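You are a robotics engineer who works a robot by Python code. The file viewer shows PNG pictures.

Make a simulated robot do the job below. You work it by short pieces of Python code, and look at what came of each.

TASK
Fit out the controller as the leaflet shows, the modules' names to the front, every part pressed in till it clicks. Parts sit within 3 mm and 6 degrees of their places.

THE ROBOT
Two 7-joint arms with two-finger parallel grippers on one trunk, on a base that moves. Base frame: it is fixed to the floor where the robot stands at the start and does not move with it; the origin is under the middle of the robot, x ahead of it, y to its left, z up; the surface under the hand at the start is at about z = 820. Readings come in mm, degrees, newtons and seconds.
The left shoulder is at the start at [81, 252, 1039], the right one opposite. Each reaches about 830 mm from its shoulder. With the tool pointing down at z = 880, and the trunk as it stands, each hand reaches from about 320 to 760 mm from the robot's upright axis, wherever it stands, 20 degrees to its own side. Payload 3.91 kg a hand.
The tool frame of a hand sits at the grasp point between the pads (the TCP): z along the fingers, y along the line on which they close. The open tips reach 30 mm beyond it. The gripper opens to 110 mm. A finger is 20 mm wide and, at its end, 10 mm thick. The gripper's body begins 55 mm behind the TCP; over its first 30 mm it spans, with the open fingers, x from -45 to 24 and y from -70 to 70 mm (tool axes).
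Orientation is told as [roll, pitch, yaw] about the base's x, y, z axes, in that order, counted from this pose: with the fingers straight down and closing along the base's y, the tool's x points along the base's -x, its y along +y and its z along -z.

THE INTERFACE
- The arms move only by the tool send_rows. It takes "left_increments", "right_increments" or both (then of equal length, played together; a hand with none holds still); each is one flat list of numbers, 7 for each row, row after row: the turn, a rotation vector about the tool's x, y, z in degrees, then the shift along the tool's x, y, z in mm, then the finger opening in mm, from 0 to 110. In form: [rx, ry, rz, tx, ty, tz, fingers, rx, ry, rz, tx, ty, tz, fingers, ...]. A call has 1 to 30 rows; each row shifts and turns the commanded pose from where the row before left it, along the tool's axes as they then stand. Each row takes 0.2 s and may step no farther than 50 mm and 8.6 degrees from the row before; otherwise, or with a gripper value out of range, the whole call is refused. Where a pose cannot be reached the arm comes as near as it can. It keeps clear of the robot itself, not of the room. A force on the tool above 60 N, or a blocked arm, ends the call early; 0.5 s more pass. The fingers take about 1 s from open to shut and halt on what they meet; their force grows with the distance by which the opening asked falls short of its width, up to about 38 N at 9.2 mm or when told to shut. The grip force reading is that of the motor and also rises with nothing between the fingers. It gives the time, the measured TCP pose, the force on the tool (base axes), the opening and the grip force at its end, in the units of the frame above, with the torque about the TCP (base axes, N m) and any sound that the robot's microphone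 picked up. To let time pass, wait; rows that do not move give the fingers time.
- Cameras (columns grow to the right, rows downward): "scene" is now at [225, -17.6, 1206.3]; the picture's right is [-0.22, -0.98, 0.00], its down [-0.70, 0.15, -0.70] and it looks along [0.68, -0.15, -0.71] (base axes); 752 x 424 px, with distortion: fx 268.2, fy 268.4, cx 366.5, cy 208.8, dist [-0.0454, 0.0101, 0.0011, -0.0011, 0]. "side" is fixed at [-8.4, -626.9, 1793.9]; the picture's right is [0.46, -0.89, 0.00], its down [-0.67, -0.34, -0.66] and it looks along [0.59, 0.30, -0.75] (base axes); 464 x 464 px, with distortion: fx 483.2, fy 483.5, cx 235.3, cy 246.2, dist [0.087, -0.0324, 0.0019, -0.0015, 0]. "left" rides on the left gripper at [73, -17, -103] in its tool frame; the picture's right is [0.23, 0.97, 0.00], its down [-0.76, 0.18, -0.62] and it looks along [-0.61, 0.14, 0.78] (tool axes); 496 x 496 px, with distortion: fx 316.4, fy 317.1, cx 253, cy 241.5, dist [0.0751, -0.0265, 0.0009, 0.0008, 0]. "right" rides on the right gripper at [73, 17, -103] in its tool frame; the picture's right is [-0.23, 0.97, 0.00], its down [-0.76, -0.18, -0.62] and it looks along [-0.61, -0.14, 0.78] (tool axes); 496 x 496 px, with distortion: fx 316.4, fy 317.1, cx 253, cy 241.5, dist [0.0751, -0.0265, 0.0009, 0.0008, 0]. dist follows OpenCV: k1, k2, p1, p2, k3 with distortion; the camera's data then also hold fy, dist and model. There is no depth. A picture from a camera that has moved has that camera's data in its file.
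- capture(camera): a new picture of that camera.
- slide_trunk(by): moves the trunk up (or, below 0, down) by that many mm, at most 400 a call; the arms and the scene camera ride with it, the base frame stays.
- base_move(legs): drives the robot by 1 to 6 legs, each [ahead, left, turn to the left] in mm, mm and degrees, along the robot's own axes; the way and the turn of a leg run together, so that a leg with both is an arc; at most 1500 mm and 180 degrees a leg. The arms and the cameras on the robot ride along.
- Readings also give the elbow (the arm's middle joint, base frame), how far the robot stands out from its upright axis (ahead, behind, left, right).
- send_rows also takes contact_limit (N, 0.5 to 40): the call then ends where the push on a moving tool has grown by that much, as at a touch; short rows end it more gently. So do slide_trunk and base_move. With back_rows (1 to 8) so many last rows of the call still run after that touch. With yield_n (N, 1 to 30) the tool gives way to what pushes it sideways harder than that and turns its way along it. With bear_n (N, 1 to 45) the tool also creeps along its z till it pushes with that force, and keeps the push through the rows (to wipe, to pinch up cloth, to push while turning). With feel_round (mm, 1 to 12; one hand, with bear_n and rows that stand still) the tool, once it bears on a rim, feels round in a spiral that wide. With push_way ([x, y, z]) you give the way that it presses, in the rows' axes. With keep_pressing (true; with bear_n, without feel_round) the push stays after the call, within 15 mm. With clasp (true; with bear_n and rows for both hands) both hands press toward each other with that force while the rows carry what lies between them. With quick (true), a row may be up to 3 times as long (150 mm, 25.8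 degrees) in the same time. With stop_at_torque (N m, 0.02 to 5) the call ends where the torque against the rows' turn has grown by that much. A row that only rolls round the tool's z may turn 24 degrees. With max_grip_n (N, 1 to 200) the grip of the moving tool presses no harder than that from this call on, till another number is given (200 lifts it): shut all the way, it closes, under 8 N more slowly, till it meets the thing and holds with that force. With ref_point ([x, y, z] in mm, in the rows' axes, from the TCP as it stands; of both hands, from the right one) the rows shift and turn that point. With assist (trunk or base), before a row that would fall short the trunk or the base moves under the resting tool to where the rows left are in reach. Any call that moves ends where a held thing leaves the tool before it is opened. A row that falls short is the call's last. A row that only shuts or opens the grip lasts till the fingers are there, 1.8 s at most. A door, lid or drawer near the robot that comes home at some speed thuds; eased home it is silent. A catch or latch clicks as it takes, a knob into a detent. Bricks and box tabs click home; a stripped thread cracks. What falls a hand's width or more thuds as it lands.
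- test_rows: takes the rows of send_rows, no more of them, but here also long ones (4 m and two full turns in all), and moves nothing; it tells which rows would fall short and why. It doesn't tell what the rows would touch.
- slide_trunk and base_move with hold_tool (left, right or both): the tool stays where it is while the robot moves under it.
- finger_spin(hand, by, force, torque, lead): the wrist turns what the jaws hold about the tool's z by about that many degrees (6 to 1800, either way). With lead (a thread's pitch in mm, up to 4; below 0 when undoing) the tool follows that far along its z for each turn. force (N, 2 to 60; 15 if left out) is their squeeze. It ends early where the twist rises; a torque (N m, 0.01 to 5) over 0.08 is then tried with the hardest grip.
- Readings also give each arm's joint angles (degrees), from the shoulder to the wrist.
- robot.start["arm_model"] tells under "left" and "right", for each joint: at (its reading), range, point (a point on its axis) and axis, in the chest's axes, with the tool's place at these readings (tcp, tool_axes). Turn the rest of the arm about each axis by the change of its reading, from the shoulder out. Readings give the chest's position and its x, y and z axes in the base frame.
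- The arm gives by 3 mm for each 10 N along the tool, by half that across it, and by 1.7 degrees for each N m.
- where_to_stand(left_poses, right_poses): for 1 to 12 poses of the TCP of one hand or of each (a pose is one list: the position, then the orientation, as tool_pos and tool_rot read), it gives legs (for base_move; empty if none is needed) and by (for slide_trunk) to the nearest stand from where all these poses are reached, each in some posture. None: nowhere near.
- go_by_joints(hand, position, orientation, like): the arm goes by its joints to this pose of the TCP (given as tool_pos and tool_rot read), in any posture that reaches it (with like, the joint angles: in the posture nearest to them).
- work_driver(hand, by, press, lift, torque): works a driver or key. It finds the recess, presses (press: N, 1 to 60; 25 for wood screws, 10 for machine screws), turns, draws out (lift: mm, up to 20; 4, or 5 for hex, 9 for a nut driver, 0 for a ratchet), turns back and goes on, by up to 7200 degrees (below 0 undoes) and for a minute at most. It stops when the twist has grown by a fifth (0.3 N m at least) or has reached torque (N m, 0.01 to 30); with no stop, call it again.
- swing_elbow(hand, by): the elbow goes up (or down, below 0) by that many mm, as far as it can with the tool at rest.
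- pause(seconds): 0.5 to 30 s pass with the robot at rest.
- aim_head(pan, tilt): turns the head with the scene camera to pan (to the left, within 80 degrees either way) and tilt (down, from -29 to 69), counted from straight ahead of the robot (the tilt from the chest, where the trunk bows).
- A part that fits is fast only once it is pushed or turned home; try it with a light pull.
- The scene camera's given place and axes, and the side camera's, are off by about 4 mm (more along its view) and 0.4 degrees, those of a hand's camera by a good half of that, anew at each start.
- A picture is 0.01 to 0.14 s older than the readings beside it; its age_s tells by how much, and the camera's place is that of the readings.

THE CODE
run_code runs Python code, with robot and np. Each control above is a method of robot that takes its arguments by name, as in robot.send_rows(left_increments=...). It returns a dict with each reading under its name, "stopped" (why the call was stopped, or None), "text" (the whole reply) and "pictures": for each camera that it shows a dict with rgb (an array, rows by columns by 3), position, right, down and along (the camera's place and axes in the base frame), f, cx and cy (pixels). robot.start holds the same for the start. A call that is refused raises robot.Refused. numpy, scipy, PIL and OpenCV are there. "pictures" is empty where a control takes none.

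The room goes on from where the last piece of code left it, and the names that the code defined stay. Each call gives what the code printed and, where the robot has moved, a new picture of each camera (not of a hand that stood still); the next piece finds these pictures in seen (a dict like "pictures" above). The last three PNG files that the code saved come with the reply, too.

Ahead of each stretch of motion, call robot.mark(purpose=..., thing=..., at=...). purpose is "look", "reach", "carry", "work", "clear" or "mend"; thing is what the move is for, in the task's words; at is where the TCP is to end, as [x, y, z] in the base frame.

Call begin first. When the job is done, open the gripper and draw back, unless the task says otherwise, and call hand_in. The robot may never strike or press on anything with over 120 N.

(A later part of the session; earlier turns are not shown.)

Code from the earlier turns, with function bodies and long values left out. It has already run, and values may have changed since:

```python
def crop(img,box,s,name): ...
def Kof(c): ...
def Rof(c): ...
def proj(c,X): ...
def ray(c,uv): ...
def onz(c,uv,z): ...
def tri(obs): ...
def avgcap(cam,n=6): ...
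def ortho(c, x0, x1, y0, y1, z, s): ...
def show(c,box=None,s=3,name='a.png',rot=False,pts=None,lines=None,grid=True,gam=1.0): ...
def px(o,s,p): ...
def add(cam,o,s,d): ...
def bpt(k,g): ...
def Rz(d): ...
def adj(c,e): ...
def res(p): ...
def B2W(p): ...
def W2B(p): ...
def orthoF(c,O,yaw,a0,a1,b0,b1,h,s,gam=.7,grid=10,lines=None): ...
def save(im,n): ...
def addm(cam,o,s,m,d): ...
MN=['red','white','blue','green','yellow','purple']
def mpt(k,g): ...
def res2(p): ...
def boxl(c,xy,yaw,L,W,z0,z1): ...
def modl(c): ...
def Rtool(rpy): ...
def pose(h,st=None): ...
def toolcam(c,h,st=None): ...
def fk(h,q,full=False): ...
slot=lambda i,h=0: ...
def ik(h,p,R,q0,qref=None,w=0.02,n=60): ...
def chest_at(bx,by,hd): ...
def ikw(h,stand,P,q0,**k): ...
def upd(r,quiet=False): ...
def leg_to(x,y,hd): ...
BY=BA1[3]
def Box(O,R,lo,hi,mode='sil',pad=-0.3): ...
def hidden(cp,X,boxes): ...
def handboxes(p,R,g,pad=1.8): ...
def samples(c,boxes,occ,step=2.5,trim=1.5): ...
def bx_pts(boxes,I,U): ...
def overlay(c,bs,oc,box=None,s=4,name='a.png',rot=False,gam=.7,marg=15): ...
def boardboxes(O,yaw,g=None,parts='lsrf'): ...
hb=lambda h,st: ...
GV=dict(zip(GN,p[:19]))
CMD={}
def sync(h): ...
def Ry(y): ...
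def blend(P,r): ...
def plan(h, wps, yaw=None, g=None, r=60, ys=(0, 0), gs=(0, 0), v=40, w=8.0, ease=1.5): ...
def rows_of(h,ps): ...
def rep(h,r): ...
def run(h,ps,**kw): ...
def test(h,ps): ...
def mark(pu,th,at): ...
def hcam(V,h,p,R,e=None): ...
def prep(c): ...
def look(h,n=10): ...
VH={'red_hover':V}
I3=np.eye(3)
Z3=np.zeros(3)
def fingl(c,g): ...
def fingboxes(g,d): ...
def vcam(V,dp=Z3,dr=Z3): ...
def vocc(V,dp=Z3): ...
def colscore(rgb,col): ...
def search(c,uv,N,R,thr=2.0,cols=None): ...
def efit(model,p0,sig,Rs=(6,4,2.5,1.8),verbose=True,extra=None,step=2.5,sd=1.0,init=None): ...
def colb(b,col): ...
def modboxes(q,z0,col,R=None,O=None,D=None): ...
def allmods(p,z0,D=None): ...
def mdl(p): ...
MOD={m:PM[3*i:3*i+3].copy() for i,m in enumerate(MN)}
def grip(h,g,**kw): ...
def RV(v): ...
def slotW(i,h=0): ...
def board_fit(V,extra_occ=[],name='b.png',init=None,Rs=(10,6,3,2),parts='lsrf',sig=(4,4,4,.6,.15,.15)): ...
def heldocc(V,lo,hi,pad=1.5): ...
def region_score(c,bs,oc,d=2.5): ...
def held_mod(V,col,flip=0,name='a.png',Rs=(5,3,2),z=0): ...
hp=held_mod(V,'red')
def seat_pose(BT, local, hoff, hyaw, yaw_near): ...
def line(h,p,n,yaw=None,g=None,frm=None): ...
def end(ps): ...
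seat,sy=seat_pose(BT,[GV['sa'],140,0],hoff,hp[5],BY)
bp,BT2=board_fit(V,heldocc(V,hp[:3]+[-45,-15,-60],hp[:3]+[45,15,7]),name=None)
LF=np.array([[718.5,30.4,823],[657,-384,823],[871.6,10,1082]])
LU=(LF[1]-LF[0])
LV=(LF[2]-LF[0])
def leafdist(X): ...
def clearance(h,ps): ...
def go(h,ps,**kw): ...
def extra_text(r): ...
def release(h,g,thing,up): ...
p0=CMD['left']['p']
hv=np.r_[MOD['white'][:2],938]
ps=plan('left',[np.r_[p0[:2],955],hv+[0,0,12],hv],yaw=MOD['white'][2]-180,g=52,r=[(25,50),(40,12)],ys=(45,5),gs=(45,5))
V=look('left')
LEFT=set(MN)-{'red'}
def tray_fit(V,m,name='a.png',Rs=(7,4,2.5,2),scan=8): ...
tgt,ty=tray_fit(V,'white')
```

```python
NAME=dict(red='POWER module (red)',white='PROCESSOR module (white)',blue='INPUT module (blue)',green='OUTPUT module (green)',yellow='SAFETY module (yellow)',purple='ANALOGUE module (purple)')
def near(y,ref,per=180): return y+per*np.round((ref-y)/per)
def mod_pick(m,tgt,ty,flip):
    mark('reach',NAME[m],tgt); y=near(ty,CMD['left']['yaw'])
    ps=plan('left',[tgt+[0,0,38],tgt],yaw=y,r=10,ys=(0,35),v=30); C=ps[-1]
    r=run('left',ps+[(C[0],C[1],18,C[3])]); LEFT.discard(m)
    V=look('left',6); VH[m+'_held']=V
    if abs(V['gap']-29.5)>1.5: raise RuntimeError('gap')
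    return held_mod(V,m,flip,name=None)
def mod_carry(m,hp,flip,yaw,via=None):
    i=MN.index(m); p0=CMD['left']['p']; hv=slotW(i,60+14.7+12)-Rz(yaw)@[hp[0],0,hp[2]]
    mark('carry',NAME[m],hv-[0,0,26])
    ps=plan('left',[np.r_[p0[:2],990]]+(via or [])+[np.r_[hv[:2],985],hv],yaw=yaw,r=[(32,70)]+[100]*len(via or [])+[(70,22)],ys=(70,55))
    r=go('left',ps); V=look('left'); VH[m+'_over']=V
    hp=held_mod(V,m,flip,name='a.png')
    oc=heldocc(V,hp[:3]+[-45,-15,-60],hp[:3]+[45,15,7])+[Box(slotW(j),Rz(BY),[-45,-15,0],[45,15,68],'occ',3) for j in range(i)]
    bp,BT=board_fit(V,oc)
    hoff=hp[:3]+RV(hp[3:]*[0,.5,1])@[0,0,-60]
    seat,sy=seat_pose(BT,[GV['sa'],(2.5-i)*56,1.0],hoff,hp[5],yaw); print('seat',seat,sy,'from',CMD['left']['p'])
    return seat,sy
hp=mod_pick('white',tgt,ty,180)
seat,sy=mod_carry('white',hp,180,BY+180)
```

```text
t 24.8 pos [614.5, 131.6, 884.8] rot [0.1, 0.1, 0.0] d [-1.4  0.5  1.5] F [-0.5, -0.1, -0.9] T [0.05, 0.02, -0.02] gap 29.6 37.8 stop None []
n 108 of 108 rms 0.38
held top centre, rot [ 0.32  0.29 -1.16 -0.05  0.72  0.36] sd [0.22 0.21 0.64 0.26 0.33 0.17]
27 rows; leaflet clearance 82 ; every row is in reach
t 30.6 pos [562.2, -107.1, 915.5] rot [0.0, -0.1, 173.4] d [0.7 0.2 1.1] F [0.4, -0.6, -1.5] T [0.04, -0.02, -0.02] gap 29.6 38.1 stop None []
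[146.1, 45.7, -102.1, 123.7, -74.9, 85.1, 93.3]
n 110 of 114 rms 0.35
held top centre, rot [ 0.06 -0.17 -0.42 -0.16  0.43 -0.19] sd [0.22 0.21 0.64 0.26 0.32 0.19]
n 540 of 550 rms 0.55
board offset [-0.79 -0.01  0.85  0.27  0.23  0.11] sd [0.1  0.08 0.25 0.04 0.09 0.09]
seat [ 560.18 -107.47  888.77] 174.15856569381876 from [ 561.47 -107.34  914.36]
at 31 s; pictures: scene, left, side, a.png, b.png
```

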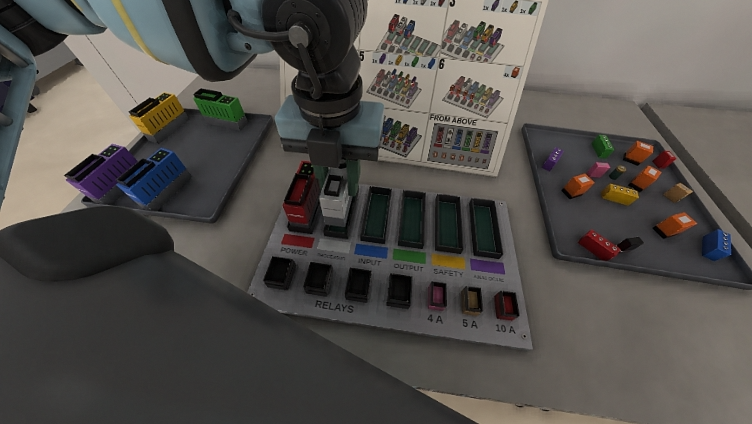

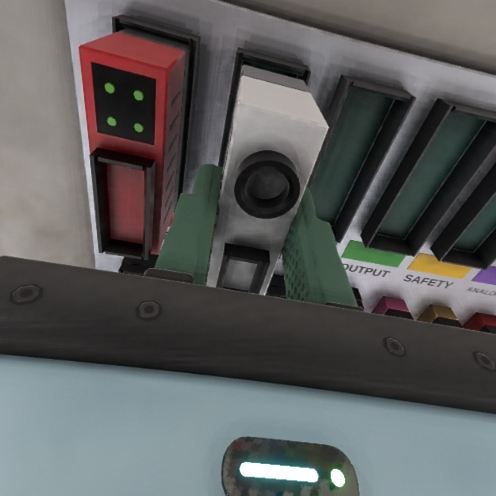

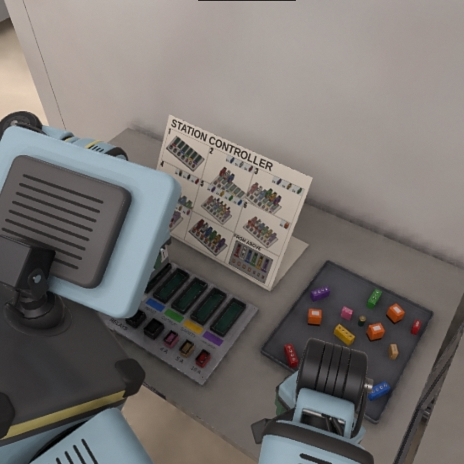

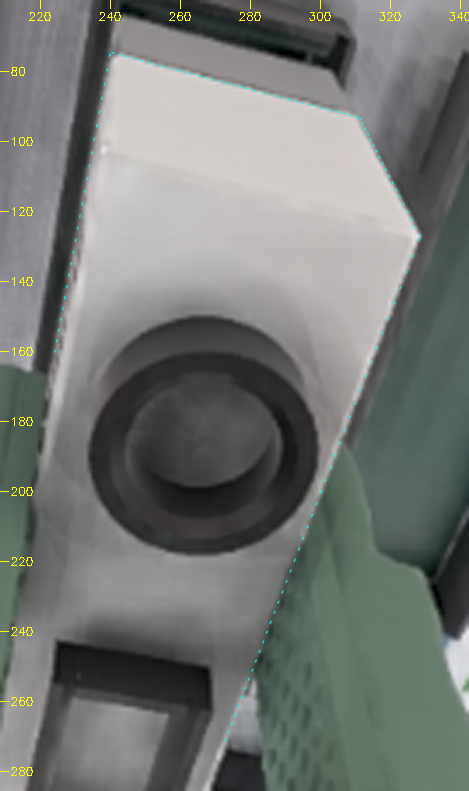

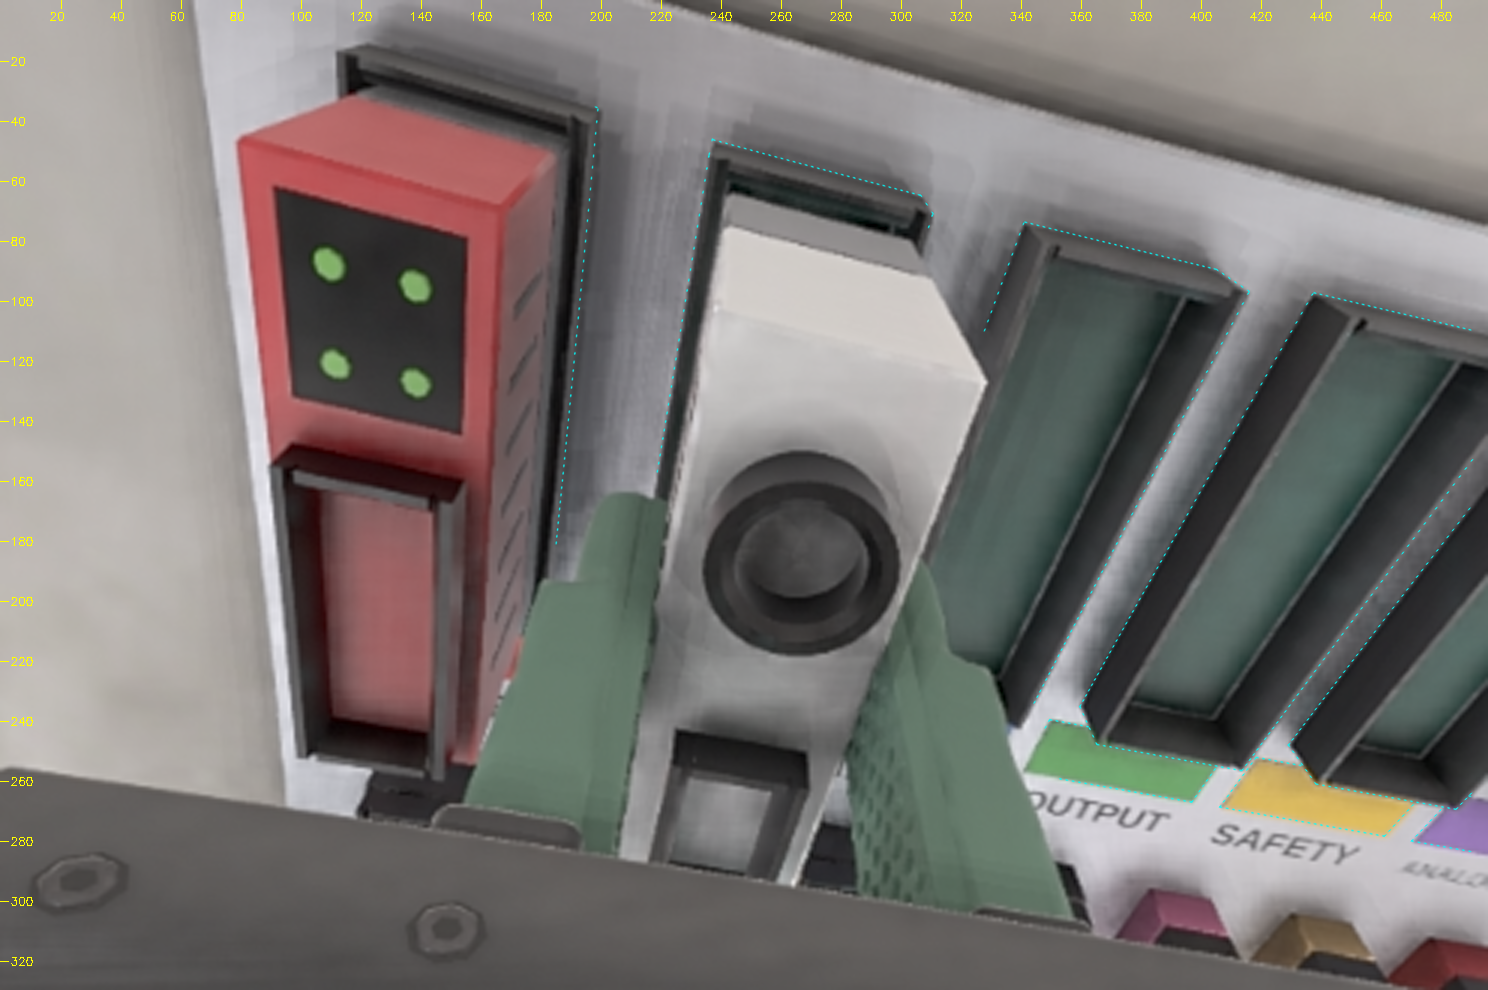

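```python
def press(h,seat,sy,thing,rim,over=7,lim=32,pull=2.5):
    mark('work',thing+': press home',seat)
    d=CMD[h]['p']-seat; n=max(1,int(np.ceil(np.linalg.norm(d-[0,0,rim+4])/4.5)))
    ps=line(h,seat+[0,0,rim+4],n,yaw=sy); ps+=line(h,seat+[0,0,-over],int(np.ceil((rim+4+over)/4.6)),frm=end(ps)); ps+=[ps[-1]]*2
    r=run(h,ps,contact_limit=lim)
    if r['stopped'] or 'snap' not in r['text']: print('NOT HOME'); return False
    return pullcheck(h,seat,thing,pull)
def pullcheck(h,seat,thing,pull=2.5):
    mark('work',thing+': light pull',seat)
    ps=line(h,seat+[0,0,pull],2); ps+=[ps[-1]]*2; r=run(h,ps)
    return r[h+'_mean force'][2]<-2.5
ok=press('left',seat,sy,NAME['white'],14); print(ok)
```

```text
t 32.8 pos [560.1, -107.3, 891.0] rot [0.2, 0.2, 174.0] d [-0.1  0.2  9.2] F [-0.8, 0.2, 15.3] T [0.01, 0.04, 0.0] gap 29.6 38.3 stop None ['left_mean force: [-0.54, 0.89, 14.97]', 'right_mean force: [0.16, 0.18, 0.03]', 'heard: snap']
t 33.7 pos [560.2, -107.4, 891.0] rot [0.1, 0.2, 174.0] d [ 0.   0.1 -0.3] F [-0.6, -0.3, -4.3] T [-0.08, -0.11, 0.06] gap 29.6 38.1 stop None ['left_mean force: [-1.3, -0.52, -5.43]', 'right_mean force: [-0.53, -0.82, 0.01]']
True
at 34 s; pictures: scene, left, side
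```

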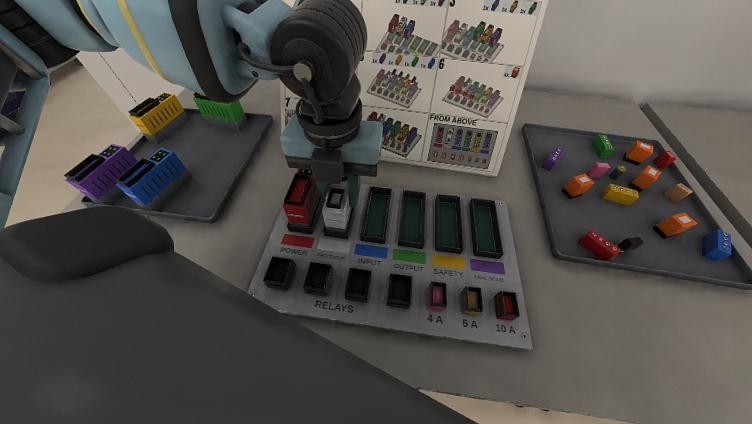

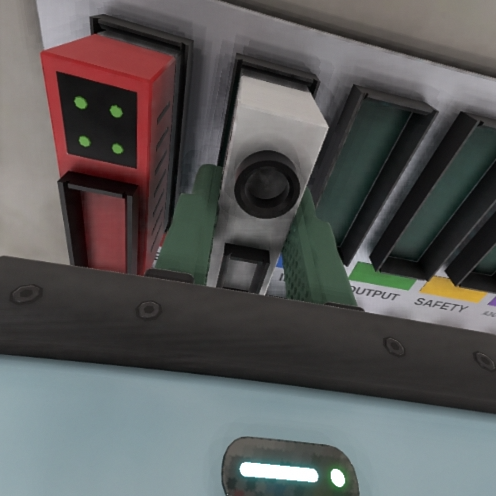

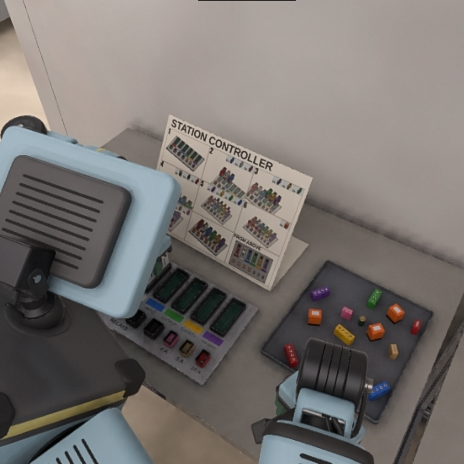

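```python
def mod_hover(m,prev,yaw,via=None):
    release('left',41,NAME[prev],950)
    p0=CMD['left']['p']; hv=np.r_[MOD[m][:2],938]
    mark('reach',NAME[m],np.r_[hv[:2],883])
    ps=plan('left',[np.r_[p0[:2],962]]+(via or [])+[hv+[0,0,14],hv],yaw=yaw,g=52,r=[(28,50)]+[100]*len(via or [])+[(50,14)],ys=(45,5),gs=(45,5))
    r=go('left',ps); V=look('left'); VH[m+'_hover']=V
    tgt,ty=tray_fit(V,m); print(tgt,ty); return tgt,ty
tgt,ty=mod_hover('blue','white',MOD['blue'][2]+180)
```

```text
t 34.7 pos [560.3, -107.4, 891.2] rot [0.2, 0.2, 174.0] d [ 0.1  0.1 -0.1] F [-0.3, 0.3, -0.5] T [-0.01, -0.03, -0.03] gap 40.8 0.1 stop None ['left_mean force: [0.19, 0.51, -0.16]', 'right_mean force: [0.09, 0.06, -0.08]']
12 rows; leaflet clearance 77 ; every row is in reach
t 37.6 pos [595.8, 209.7, 940.0] rot [0.2, -0.2, 161.1] d [0.1 0.6 2. ] F [0.0, 0.2, 0.2] T [0.02, 0.03, -0.02] gap 52.7 0.1 stop None []
[146.8, 100.6, -91.9, 125.1, -80.8, 109.3, 31.5]
n 162 of 163 rms 0.40
blue offset [-0.81  0.51  0.85 -0.35] sd [0.14 0.07 0.52 0.12]
[594.86 209.63 884.15] -19.230956037821777
at 38 s; pictures: scene, left, side, a.png
```

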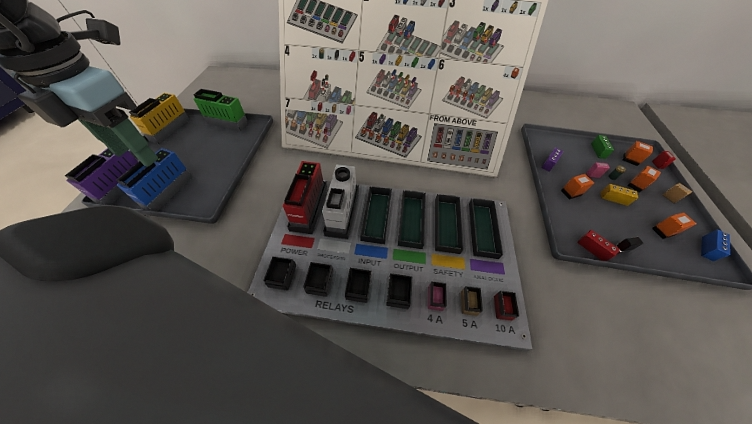

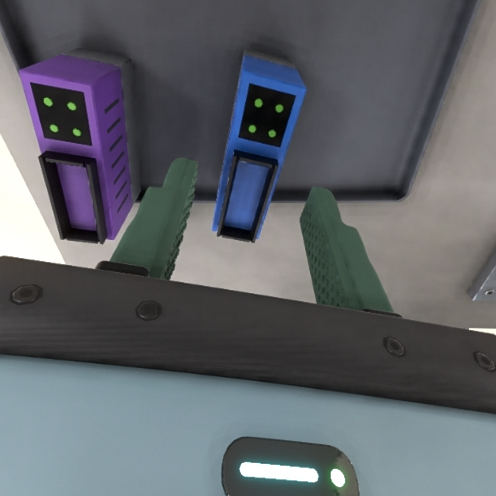

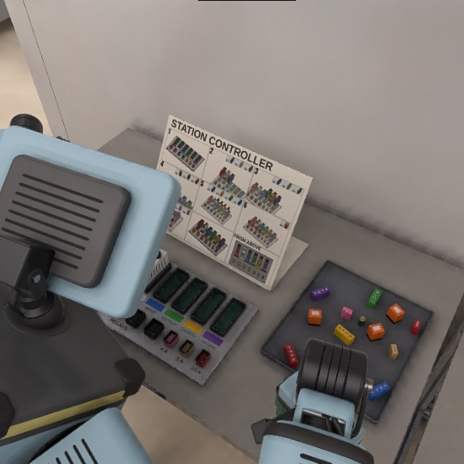

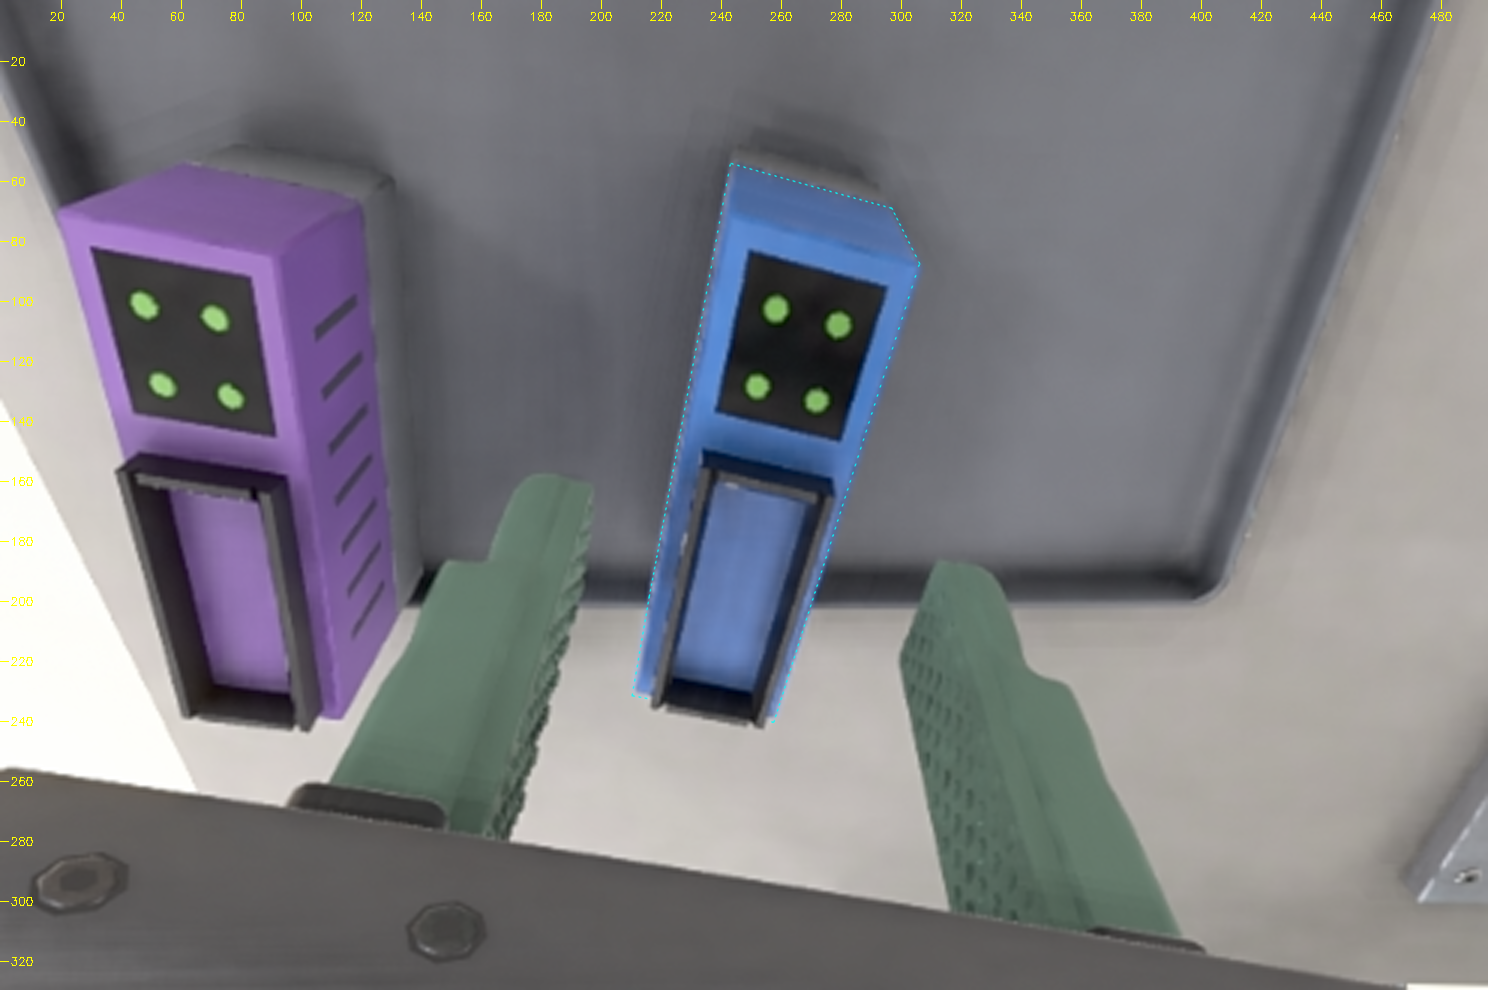

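```python
hp=mod_pick('blue',tgt-[0,0,.8],ty,180)
seat,sy=mod_carry('blue',hp,180,BY+180)
```

```text
t 39.2 pos [593.9, 210.2, 885.3] rot [0.1, 0.4, 160.8] d [-1.   0.6  1.9] F [0.5, 0.9, -0.6] T [-0.01, -0.03, -0.01] gap 29.5 37.9 stop None []
n 109 of 114 rms 0.23
held top centre, rot [ 0.25 -0.15 -1.9  -0.06  0.27 -0.02] sd [0.23 0.22 0.65 0.26 0.33 0.2 ]
15 rows; leaflet clearance 81 ; every row is in reach
t 42.6 pos [553.8, -161.2, 916.2] rot [0.3, -0.4, 173.5] d [-1.5  1.8  1.1] F [0.0, 0.7, -1.3] T [-0.03, -0.01, 0.0] gap 29.5 37.9 stop None []
[137.0, 36.7, -92.3, 117.5, -77.9, 89.8, 98.1]
n 108 of 113 rms 0.25
held top centre, rot [ 0.03 -0.19 -1.3  -0.09  0.11  0.06] sd [0.23 0.22 0.67 0.26 0.33 0.24]
n 505 of 540 rms 0.56
board offset [ 0.42 -0.74  1.97  0.4   0.45 -0.11] sd [0.1  0.07 0.23 0.05 0.09 0.1 ]
seat [ 555.39 -163.9   890.77] 174.04544419195372 from [ 555.26 -162.99  915.1 ]
at 43 s; pictures: scene, left, side, a.png, b.png
```

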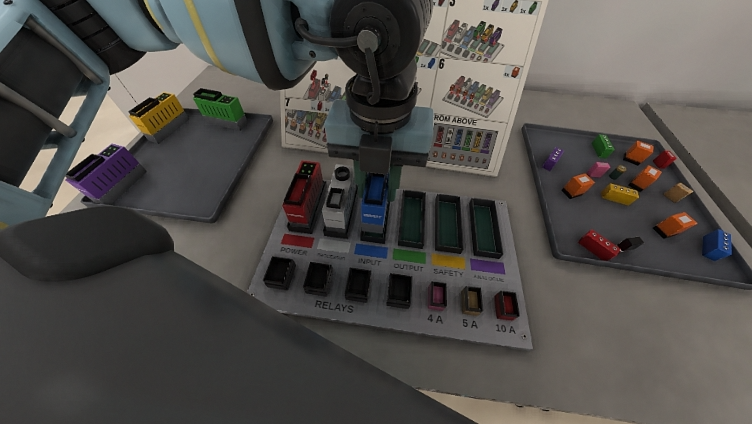

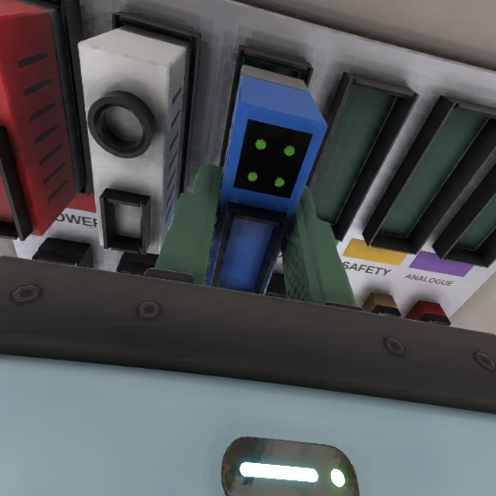

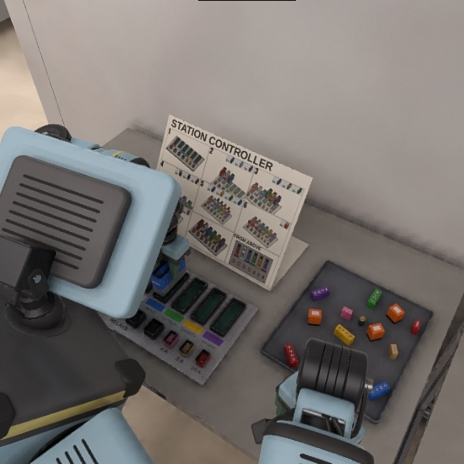

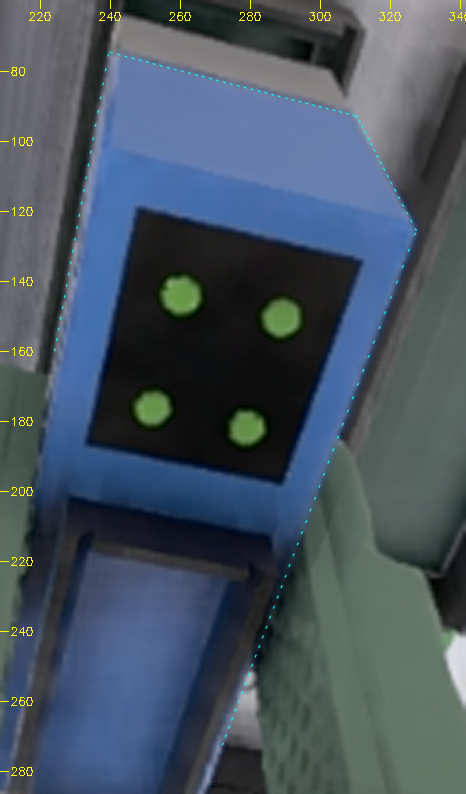

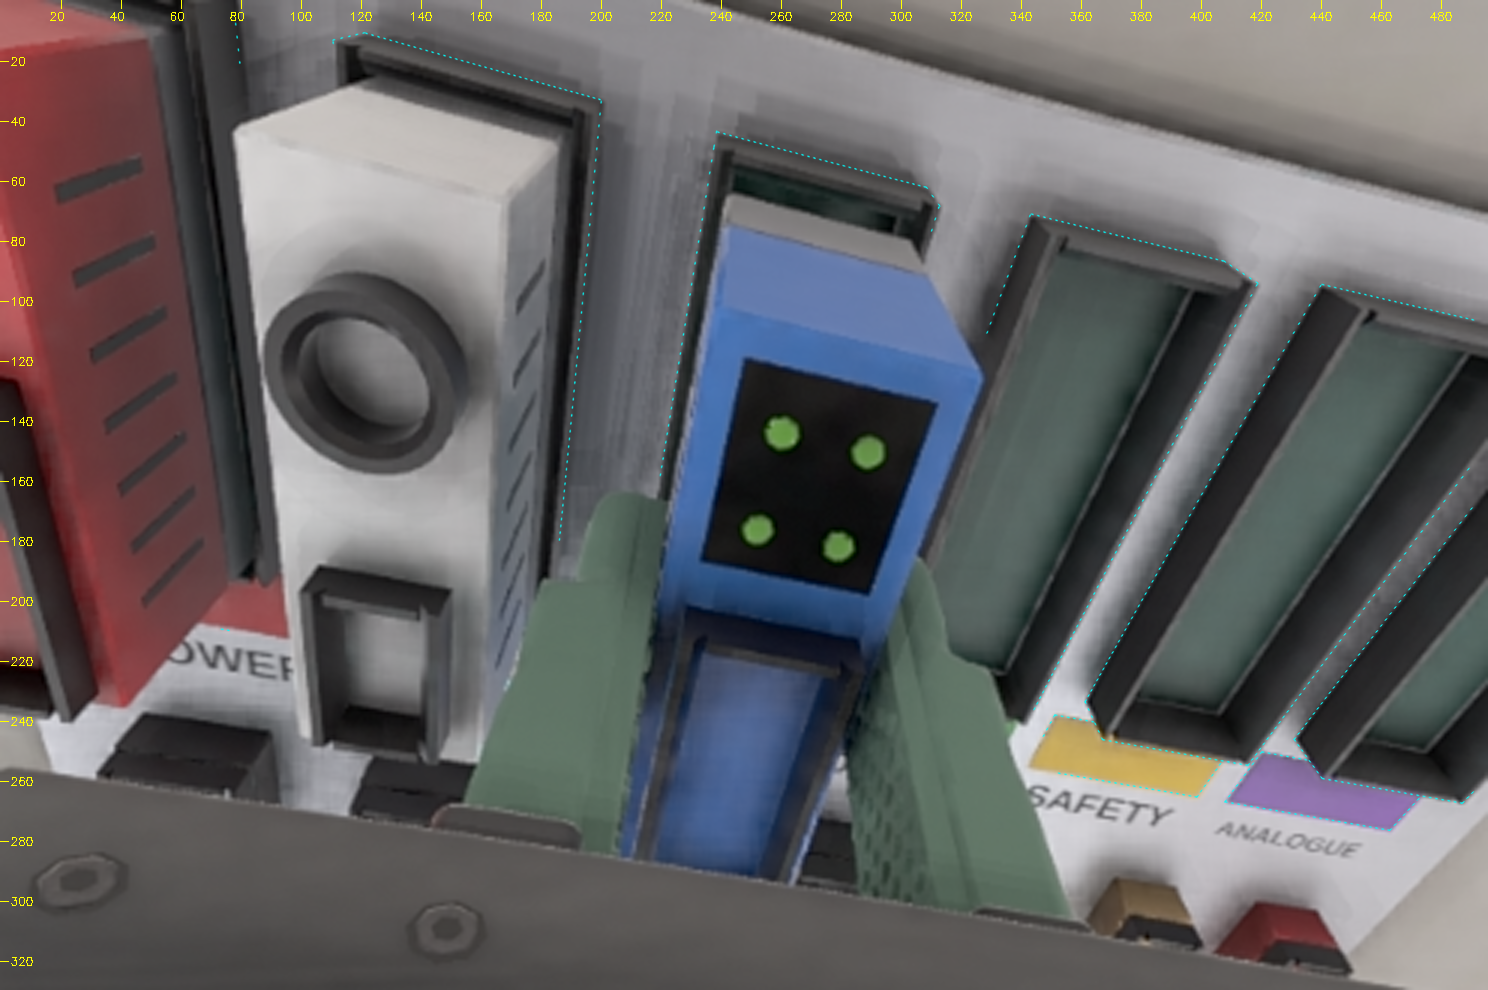

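```python
ok=press('left',seat-[0,0,.8],sy,NAME['blue'],14); print(ok)
if ok: tgt,ty=mod_hover('green','blue',MOD['green'][2]+180,via=[[660,70,965]])
```

```text
t 44.7 pos [553.1, -163.5, 891.8] rot [0.2, 0.3, 174.0] d [-2.3  0.4  8.8] F [-0.1, 4.4, 16.3] T [0.22, 0.08, 0.03] gap 29.5 38.1 stop None ['left_mean force: [-0.01, 4.46, 16.56]', 'right_mean force: [0.13, -0.46, -0.21]', 'heard: snap']
t 45.6 pos [553.2, -163.5, 891.9] rot [0.1, 0.2, 174.0] d [-2.2  0.4 -0.6] F [-3.4, 1.7, -6.2] T [0.0, -0.02, 0.05] gap 29.5 38.4 stop None ['left_mean force: [-2.82, 1.14, -5.3]', 'right_mean force: [0.38, -0.44, -0.11]']
True
t 46.6 pos [553.2, -163.5, 892.0] rot [0.2, 0.2, 174.0] d [-2.2  0.4 -0.5] F [0.0, -0.8, -0.2] T [-0.02, -0.01, 0.0] gap 40.6 0.1 stop None ['left_mean force: [0.12, -0.17, -0.34]', 'right_mean force: [-0.17, -0.15, 0.11]']
16 rows; leaflet clearance 40 ; every row is in reach
t 50.3 pos [793.0, 172.1, 938.9] rot [0.2, 0.1, 73.7] d [-1.   0.7  0.9] F [0.6, -0.3, -0.7] T [-0.01, 0.0, -0.01] gap 51.8 0.1 stop None []
[134.1, 70.1, -87.6, 80.3, -88.5, 102.7, -71.6]
n 161 of 162 rms 0.45
green offset [ 1.47  1.9  -0.47  0.42] sd [0.07 0.16 0.56 0.13]
[795.49 173.35 882.83] -105.93636303015833
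at 50 s; pictures: scene, left, side, a.png
```

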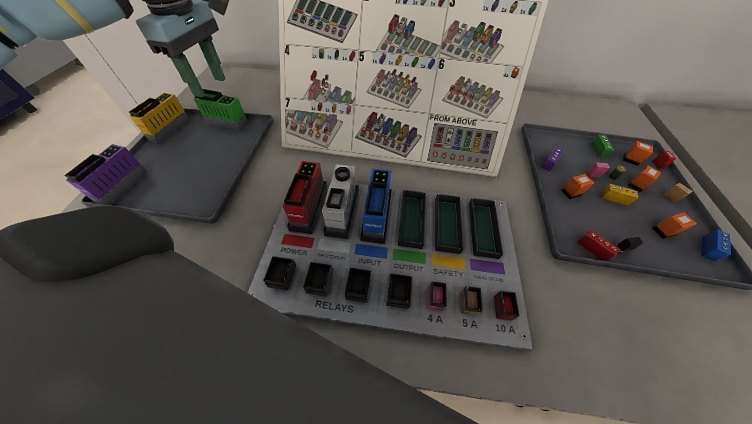

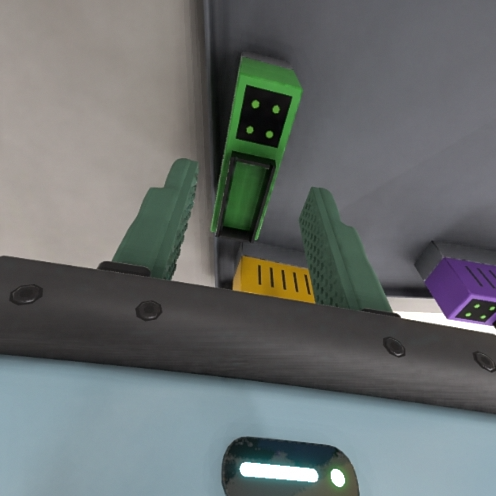

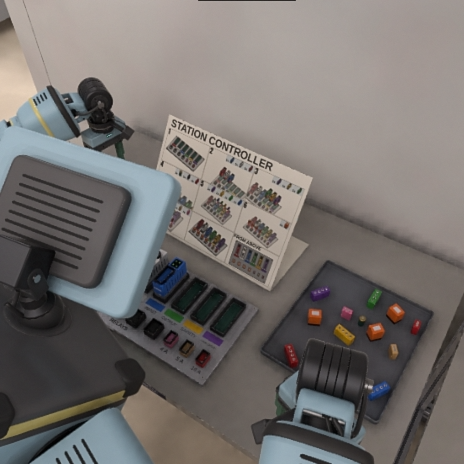

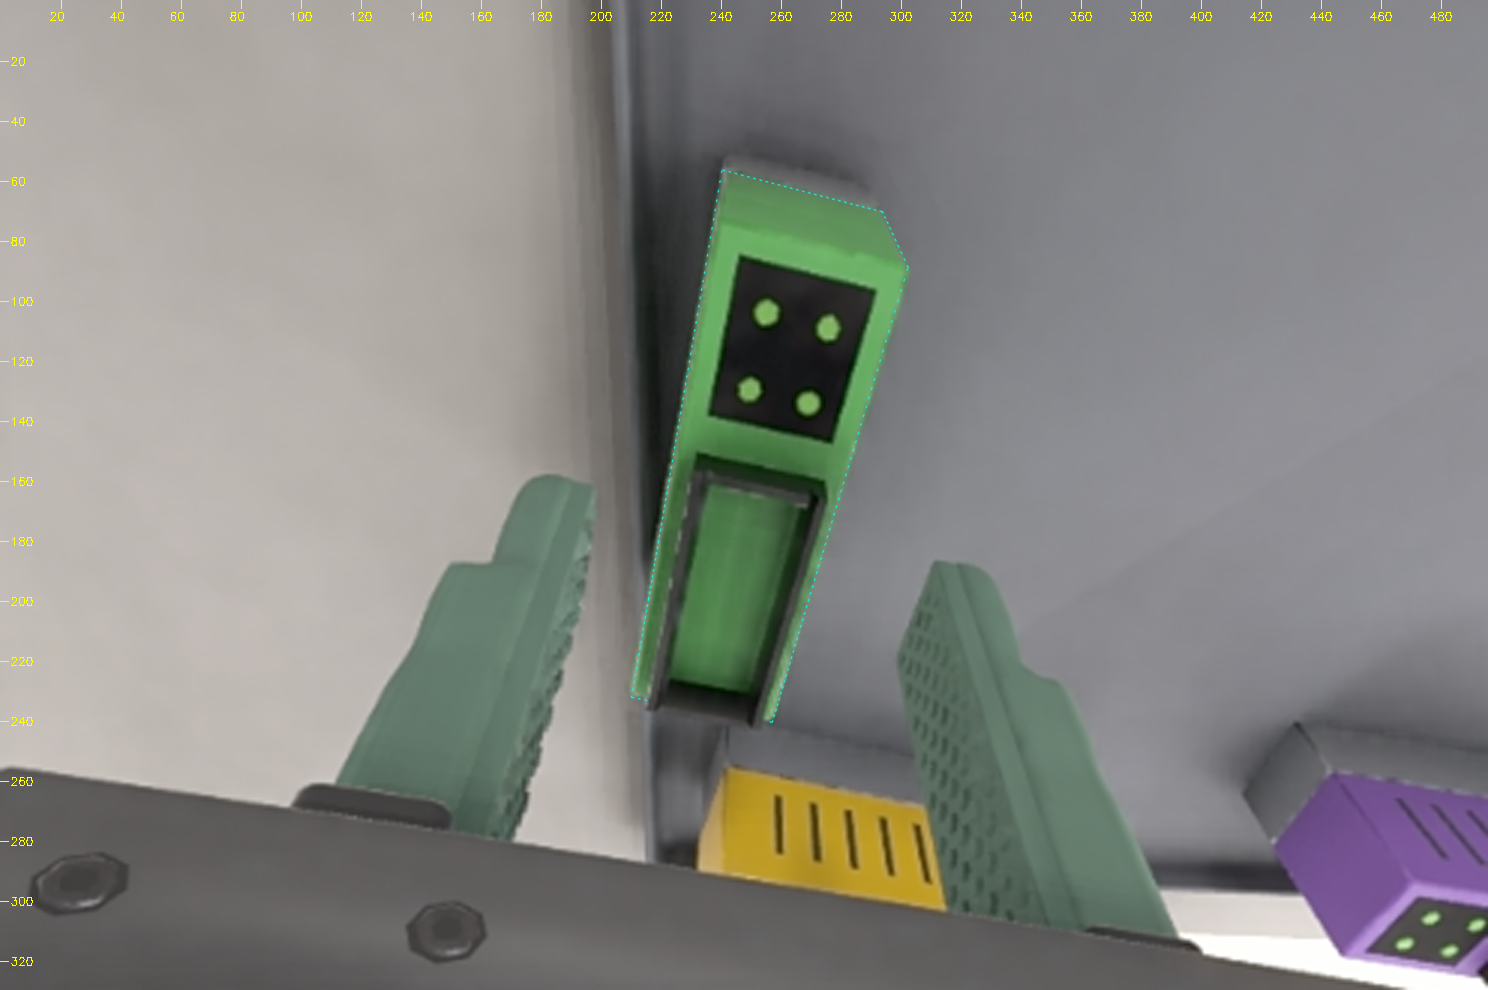

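```python
hp=mod_pick('green',tgt,ty,180)
seat,sy=mod_carry('green',hp,180,BY+180,via=[[650,80,990]])
```

```text
t 52.2 pos [794.7, 174.2, 883.8] rot [0.1, -0.1, 73.9] d [-0.8  0.9  1. ] F [-1.0, 0.7, -0.4] T [-0.02, -0.01, 0.01] gap 29.4 38.0 stop None []
n 107 of 116 rms 0.21
held top centre, rot [-1.45 -0.04 -0.16 -0.06  0.51  0.14] sd [0.22 0.22 0.66 0.26 0.33 0.2 ]
18 rows; leaflet clearance 51 ; every row is in reach
t 56.4 pos [548.4, -217.1, 914.8] rot [0.2, -0.2, 173.6] d [1.  1.4 1.4] F [0.4, -0.2, -1.7] T [0.02, -0.02, 0.0] gap 29.4 38.0 stop None []
[138.2, 26.7, -94.3, 109.4, -77.1, 87.7, 99.6]
n 108 of 116 rms 0.37
held top centre, rot [-1.74 -0.11 -0.2  -0.14  1.15  0.13] sd [0.23 0.22 0.67 0.27 0.33 0.24]
n 421 of 446 rms 0.52
board offset [ 0.69 -0.24  2.86  0.03  0.59 -0.01] sd [0.07 0.07 0.21 0.05 0.11 0.1 ]
seat [ 547.21 -218.72  890.56] 173.60767053056674 from [ 547.42 -218.47  913.36]
at 56 s; pictures: scene, left, side, a.png, b.png
```

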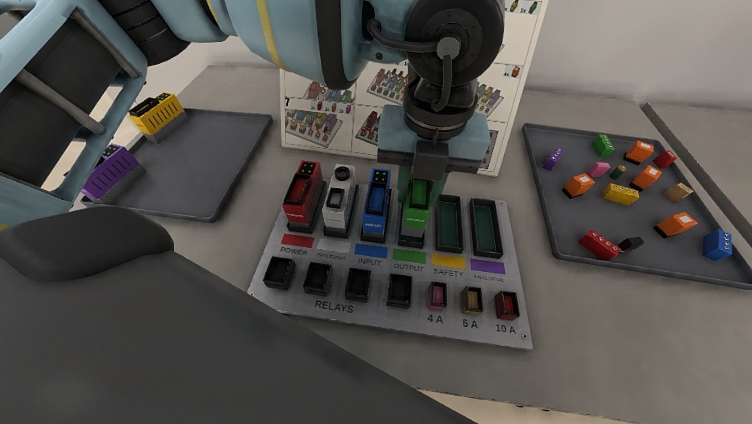

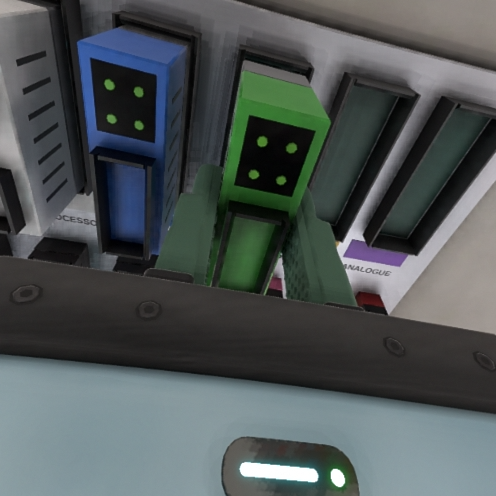

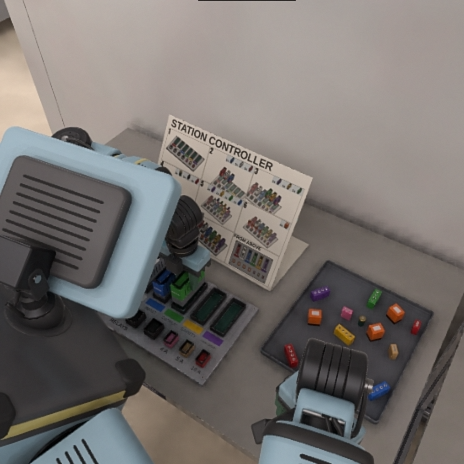

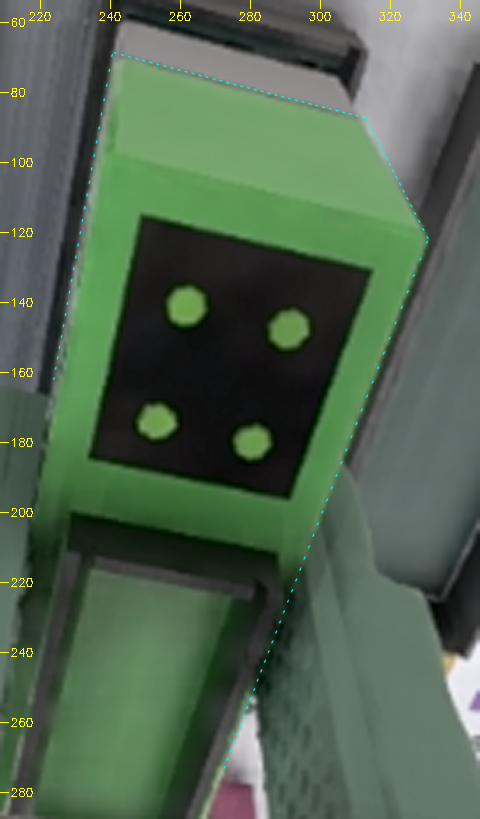

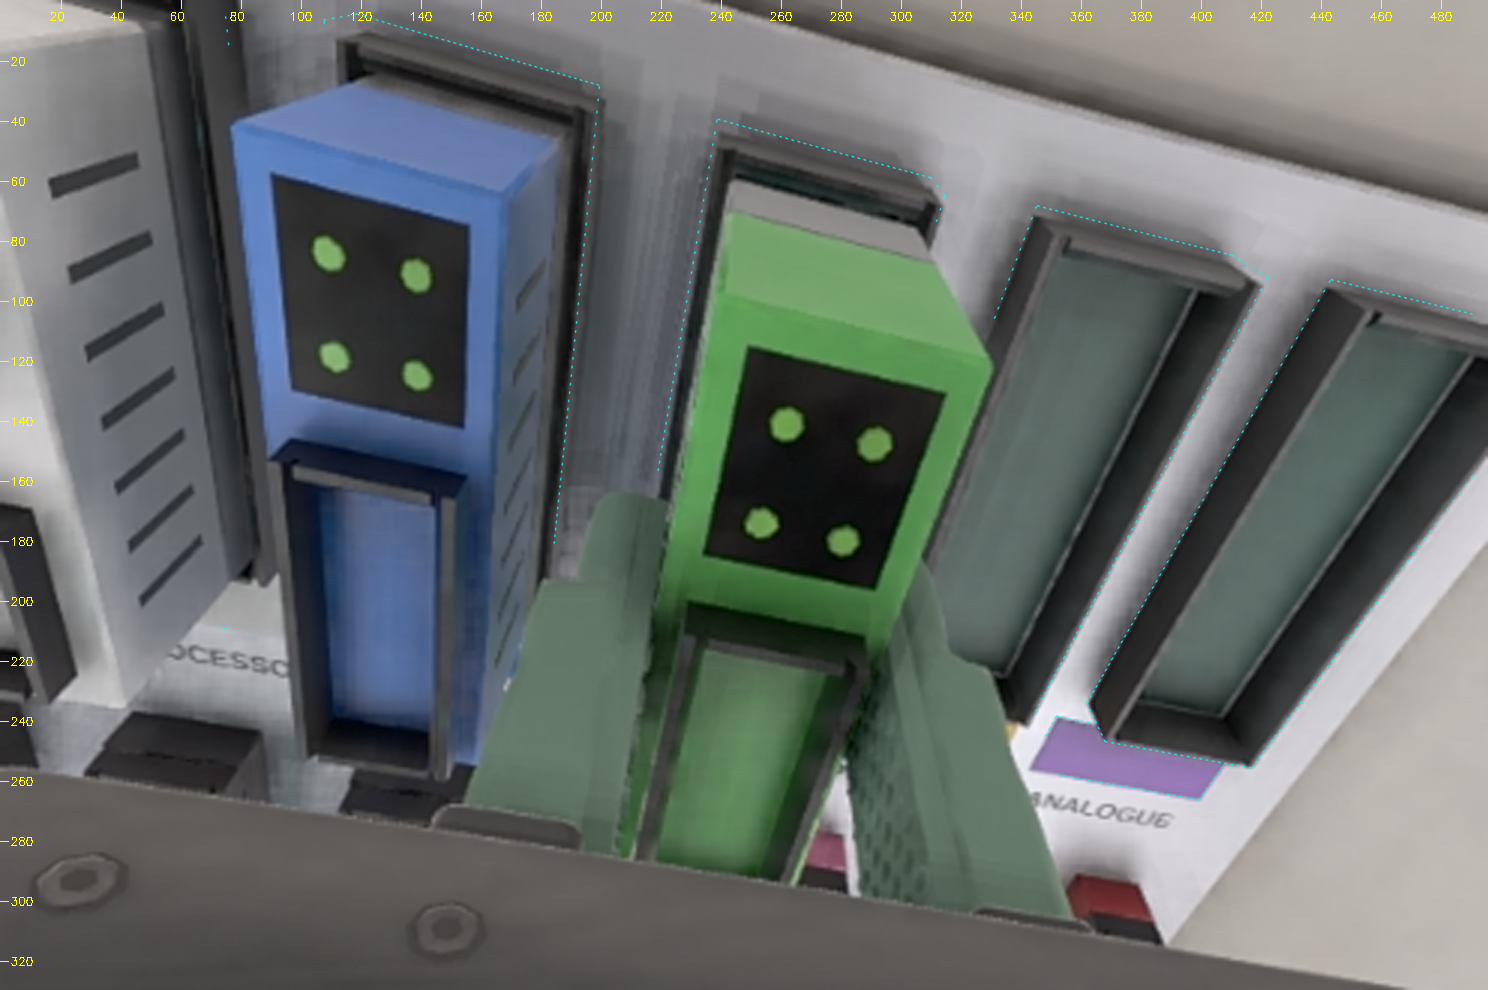

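```python
SEATED=['red','white','blue']
def board_local(parts='lsrf',mods=True):
    bs=boardboxes(Z3,0,parts=parts); k=0
    for b in bs:
        if b['mode']=='flat': b['col']=MN[k]; k+=1
        elif b['h'][1]>12: b['col']='black'
    for m in SEATED:
        mb=modboxes(None,None,m,R=I3,O=np.array([GV['sa'],(2.5-MN.index(m))*56,1.0]))
        bs+=mb
    return bs
def board_fit(V,extra_occ=[],name='b.png',init=None,Rs=(5,3,2,1.5),parts='lsrf',sig=(3,3,1,.4,.15,.15),p0=(0,0,.5,0,0,0),local=None,box=(0,0,496,330)):
    c=vcam(V); oc=vocc(V)+extra_occ; L=local if local is not None else board_local(parts); piv=np.r_[W2B(V['cmd']['p'])[:2],0]
    def mdl(p):
        R=RV([p[4],p[5],0])@Rz(BY+p[3]); O=B2W(piv)+p[:3]-R@piv; mdl.T=(O,R)
        return [(c,[dict(b,c=O+R@b['c'],R=R@b['R']) for b in L],oc)]
    p=efit(mdl,p0,sig,Rs=Rs,init=init); print('board offset',p,'sd',efit.sd); M=mdl(p)
    if name: overlay(*M[0],box=box,s=3,name=name)
    return p,mdl.T
for m,n in [('white',1),('blue',2),('green',3)]:
    SEATED=MN[:n]; V=VH[m+'_over']; bp,BT=board_fit(V,heldocc(V,[-47,-15,-61],[45,15,7]),name='b.png' if n==3 else None)
```

```text
n 643 of 676 rms 0.33
board offset [-1.12 -0.4  -0.31  0.31 -0.04  0.15] sd [0.05 0.04 0.17 0.03 0.08 0.09]
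n 778 of 816 rms 0.32
board offset [ 0.32 -0.93  1.46  0.39  0.31 -0.12] sd [0.05 0.03 0.1  0.03 0.05 0.07]
n 582 of 666 rms 0.26
board offset [-1.05 -0.99  0.74  0.28  0.15 -0.13] sd [0.05 0.04 0.08 0.03 0.06 0.08]
at 56 s; pictures: b.png
```

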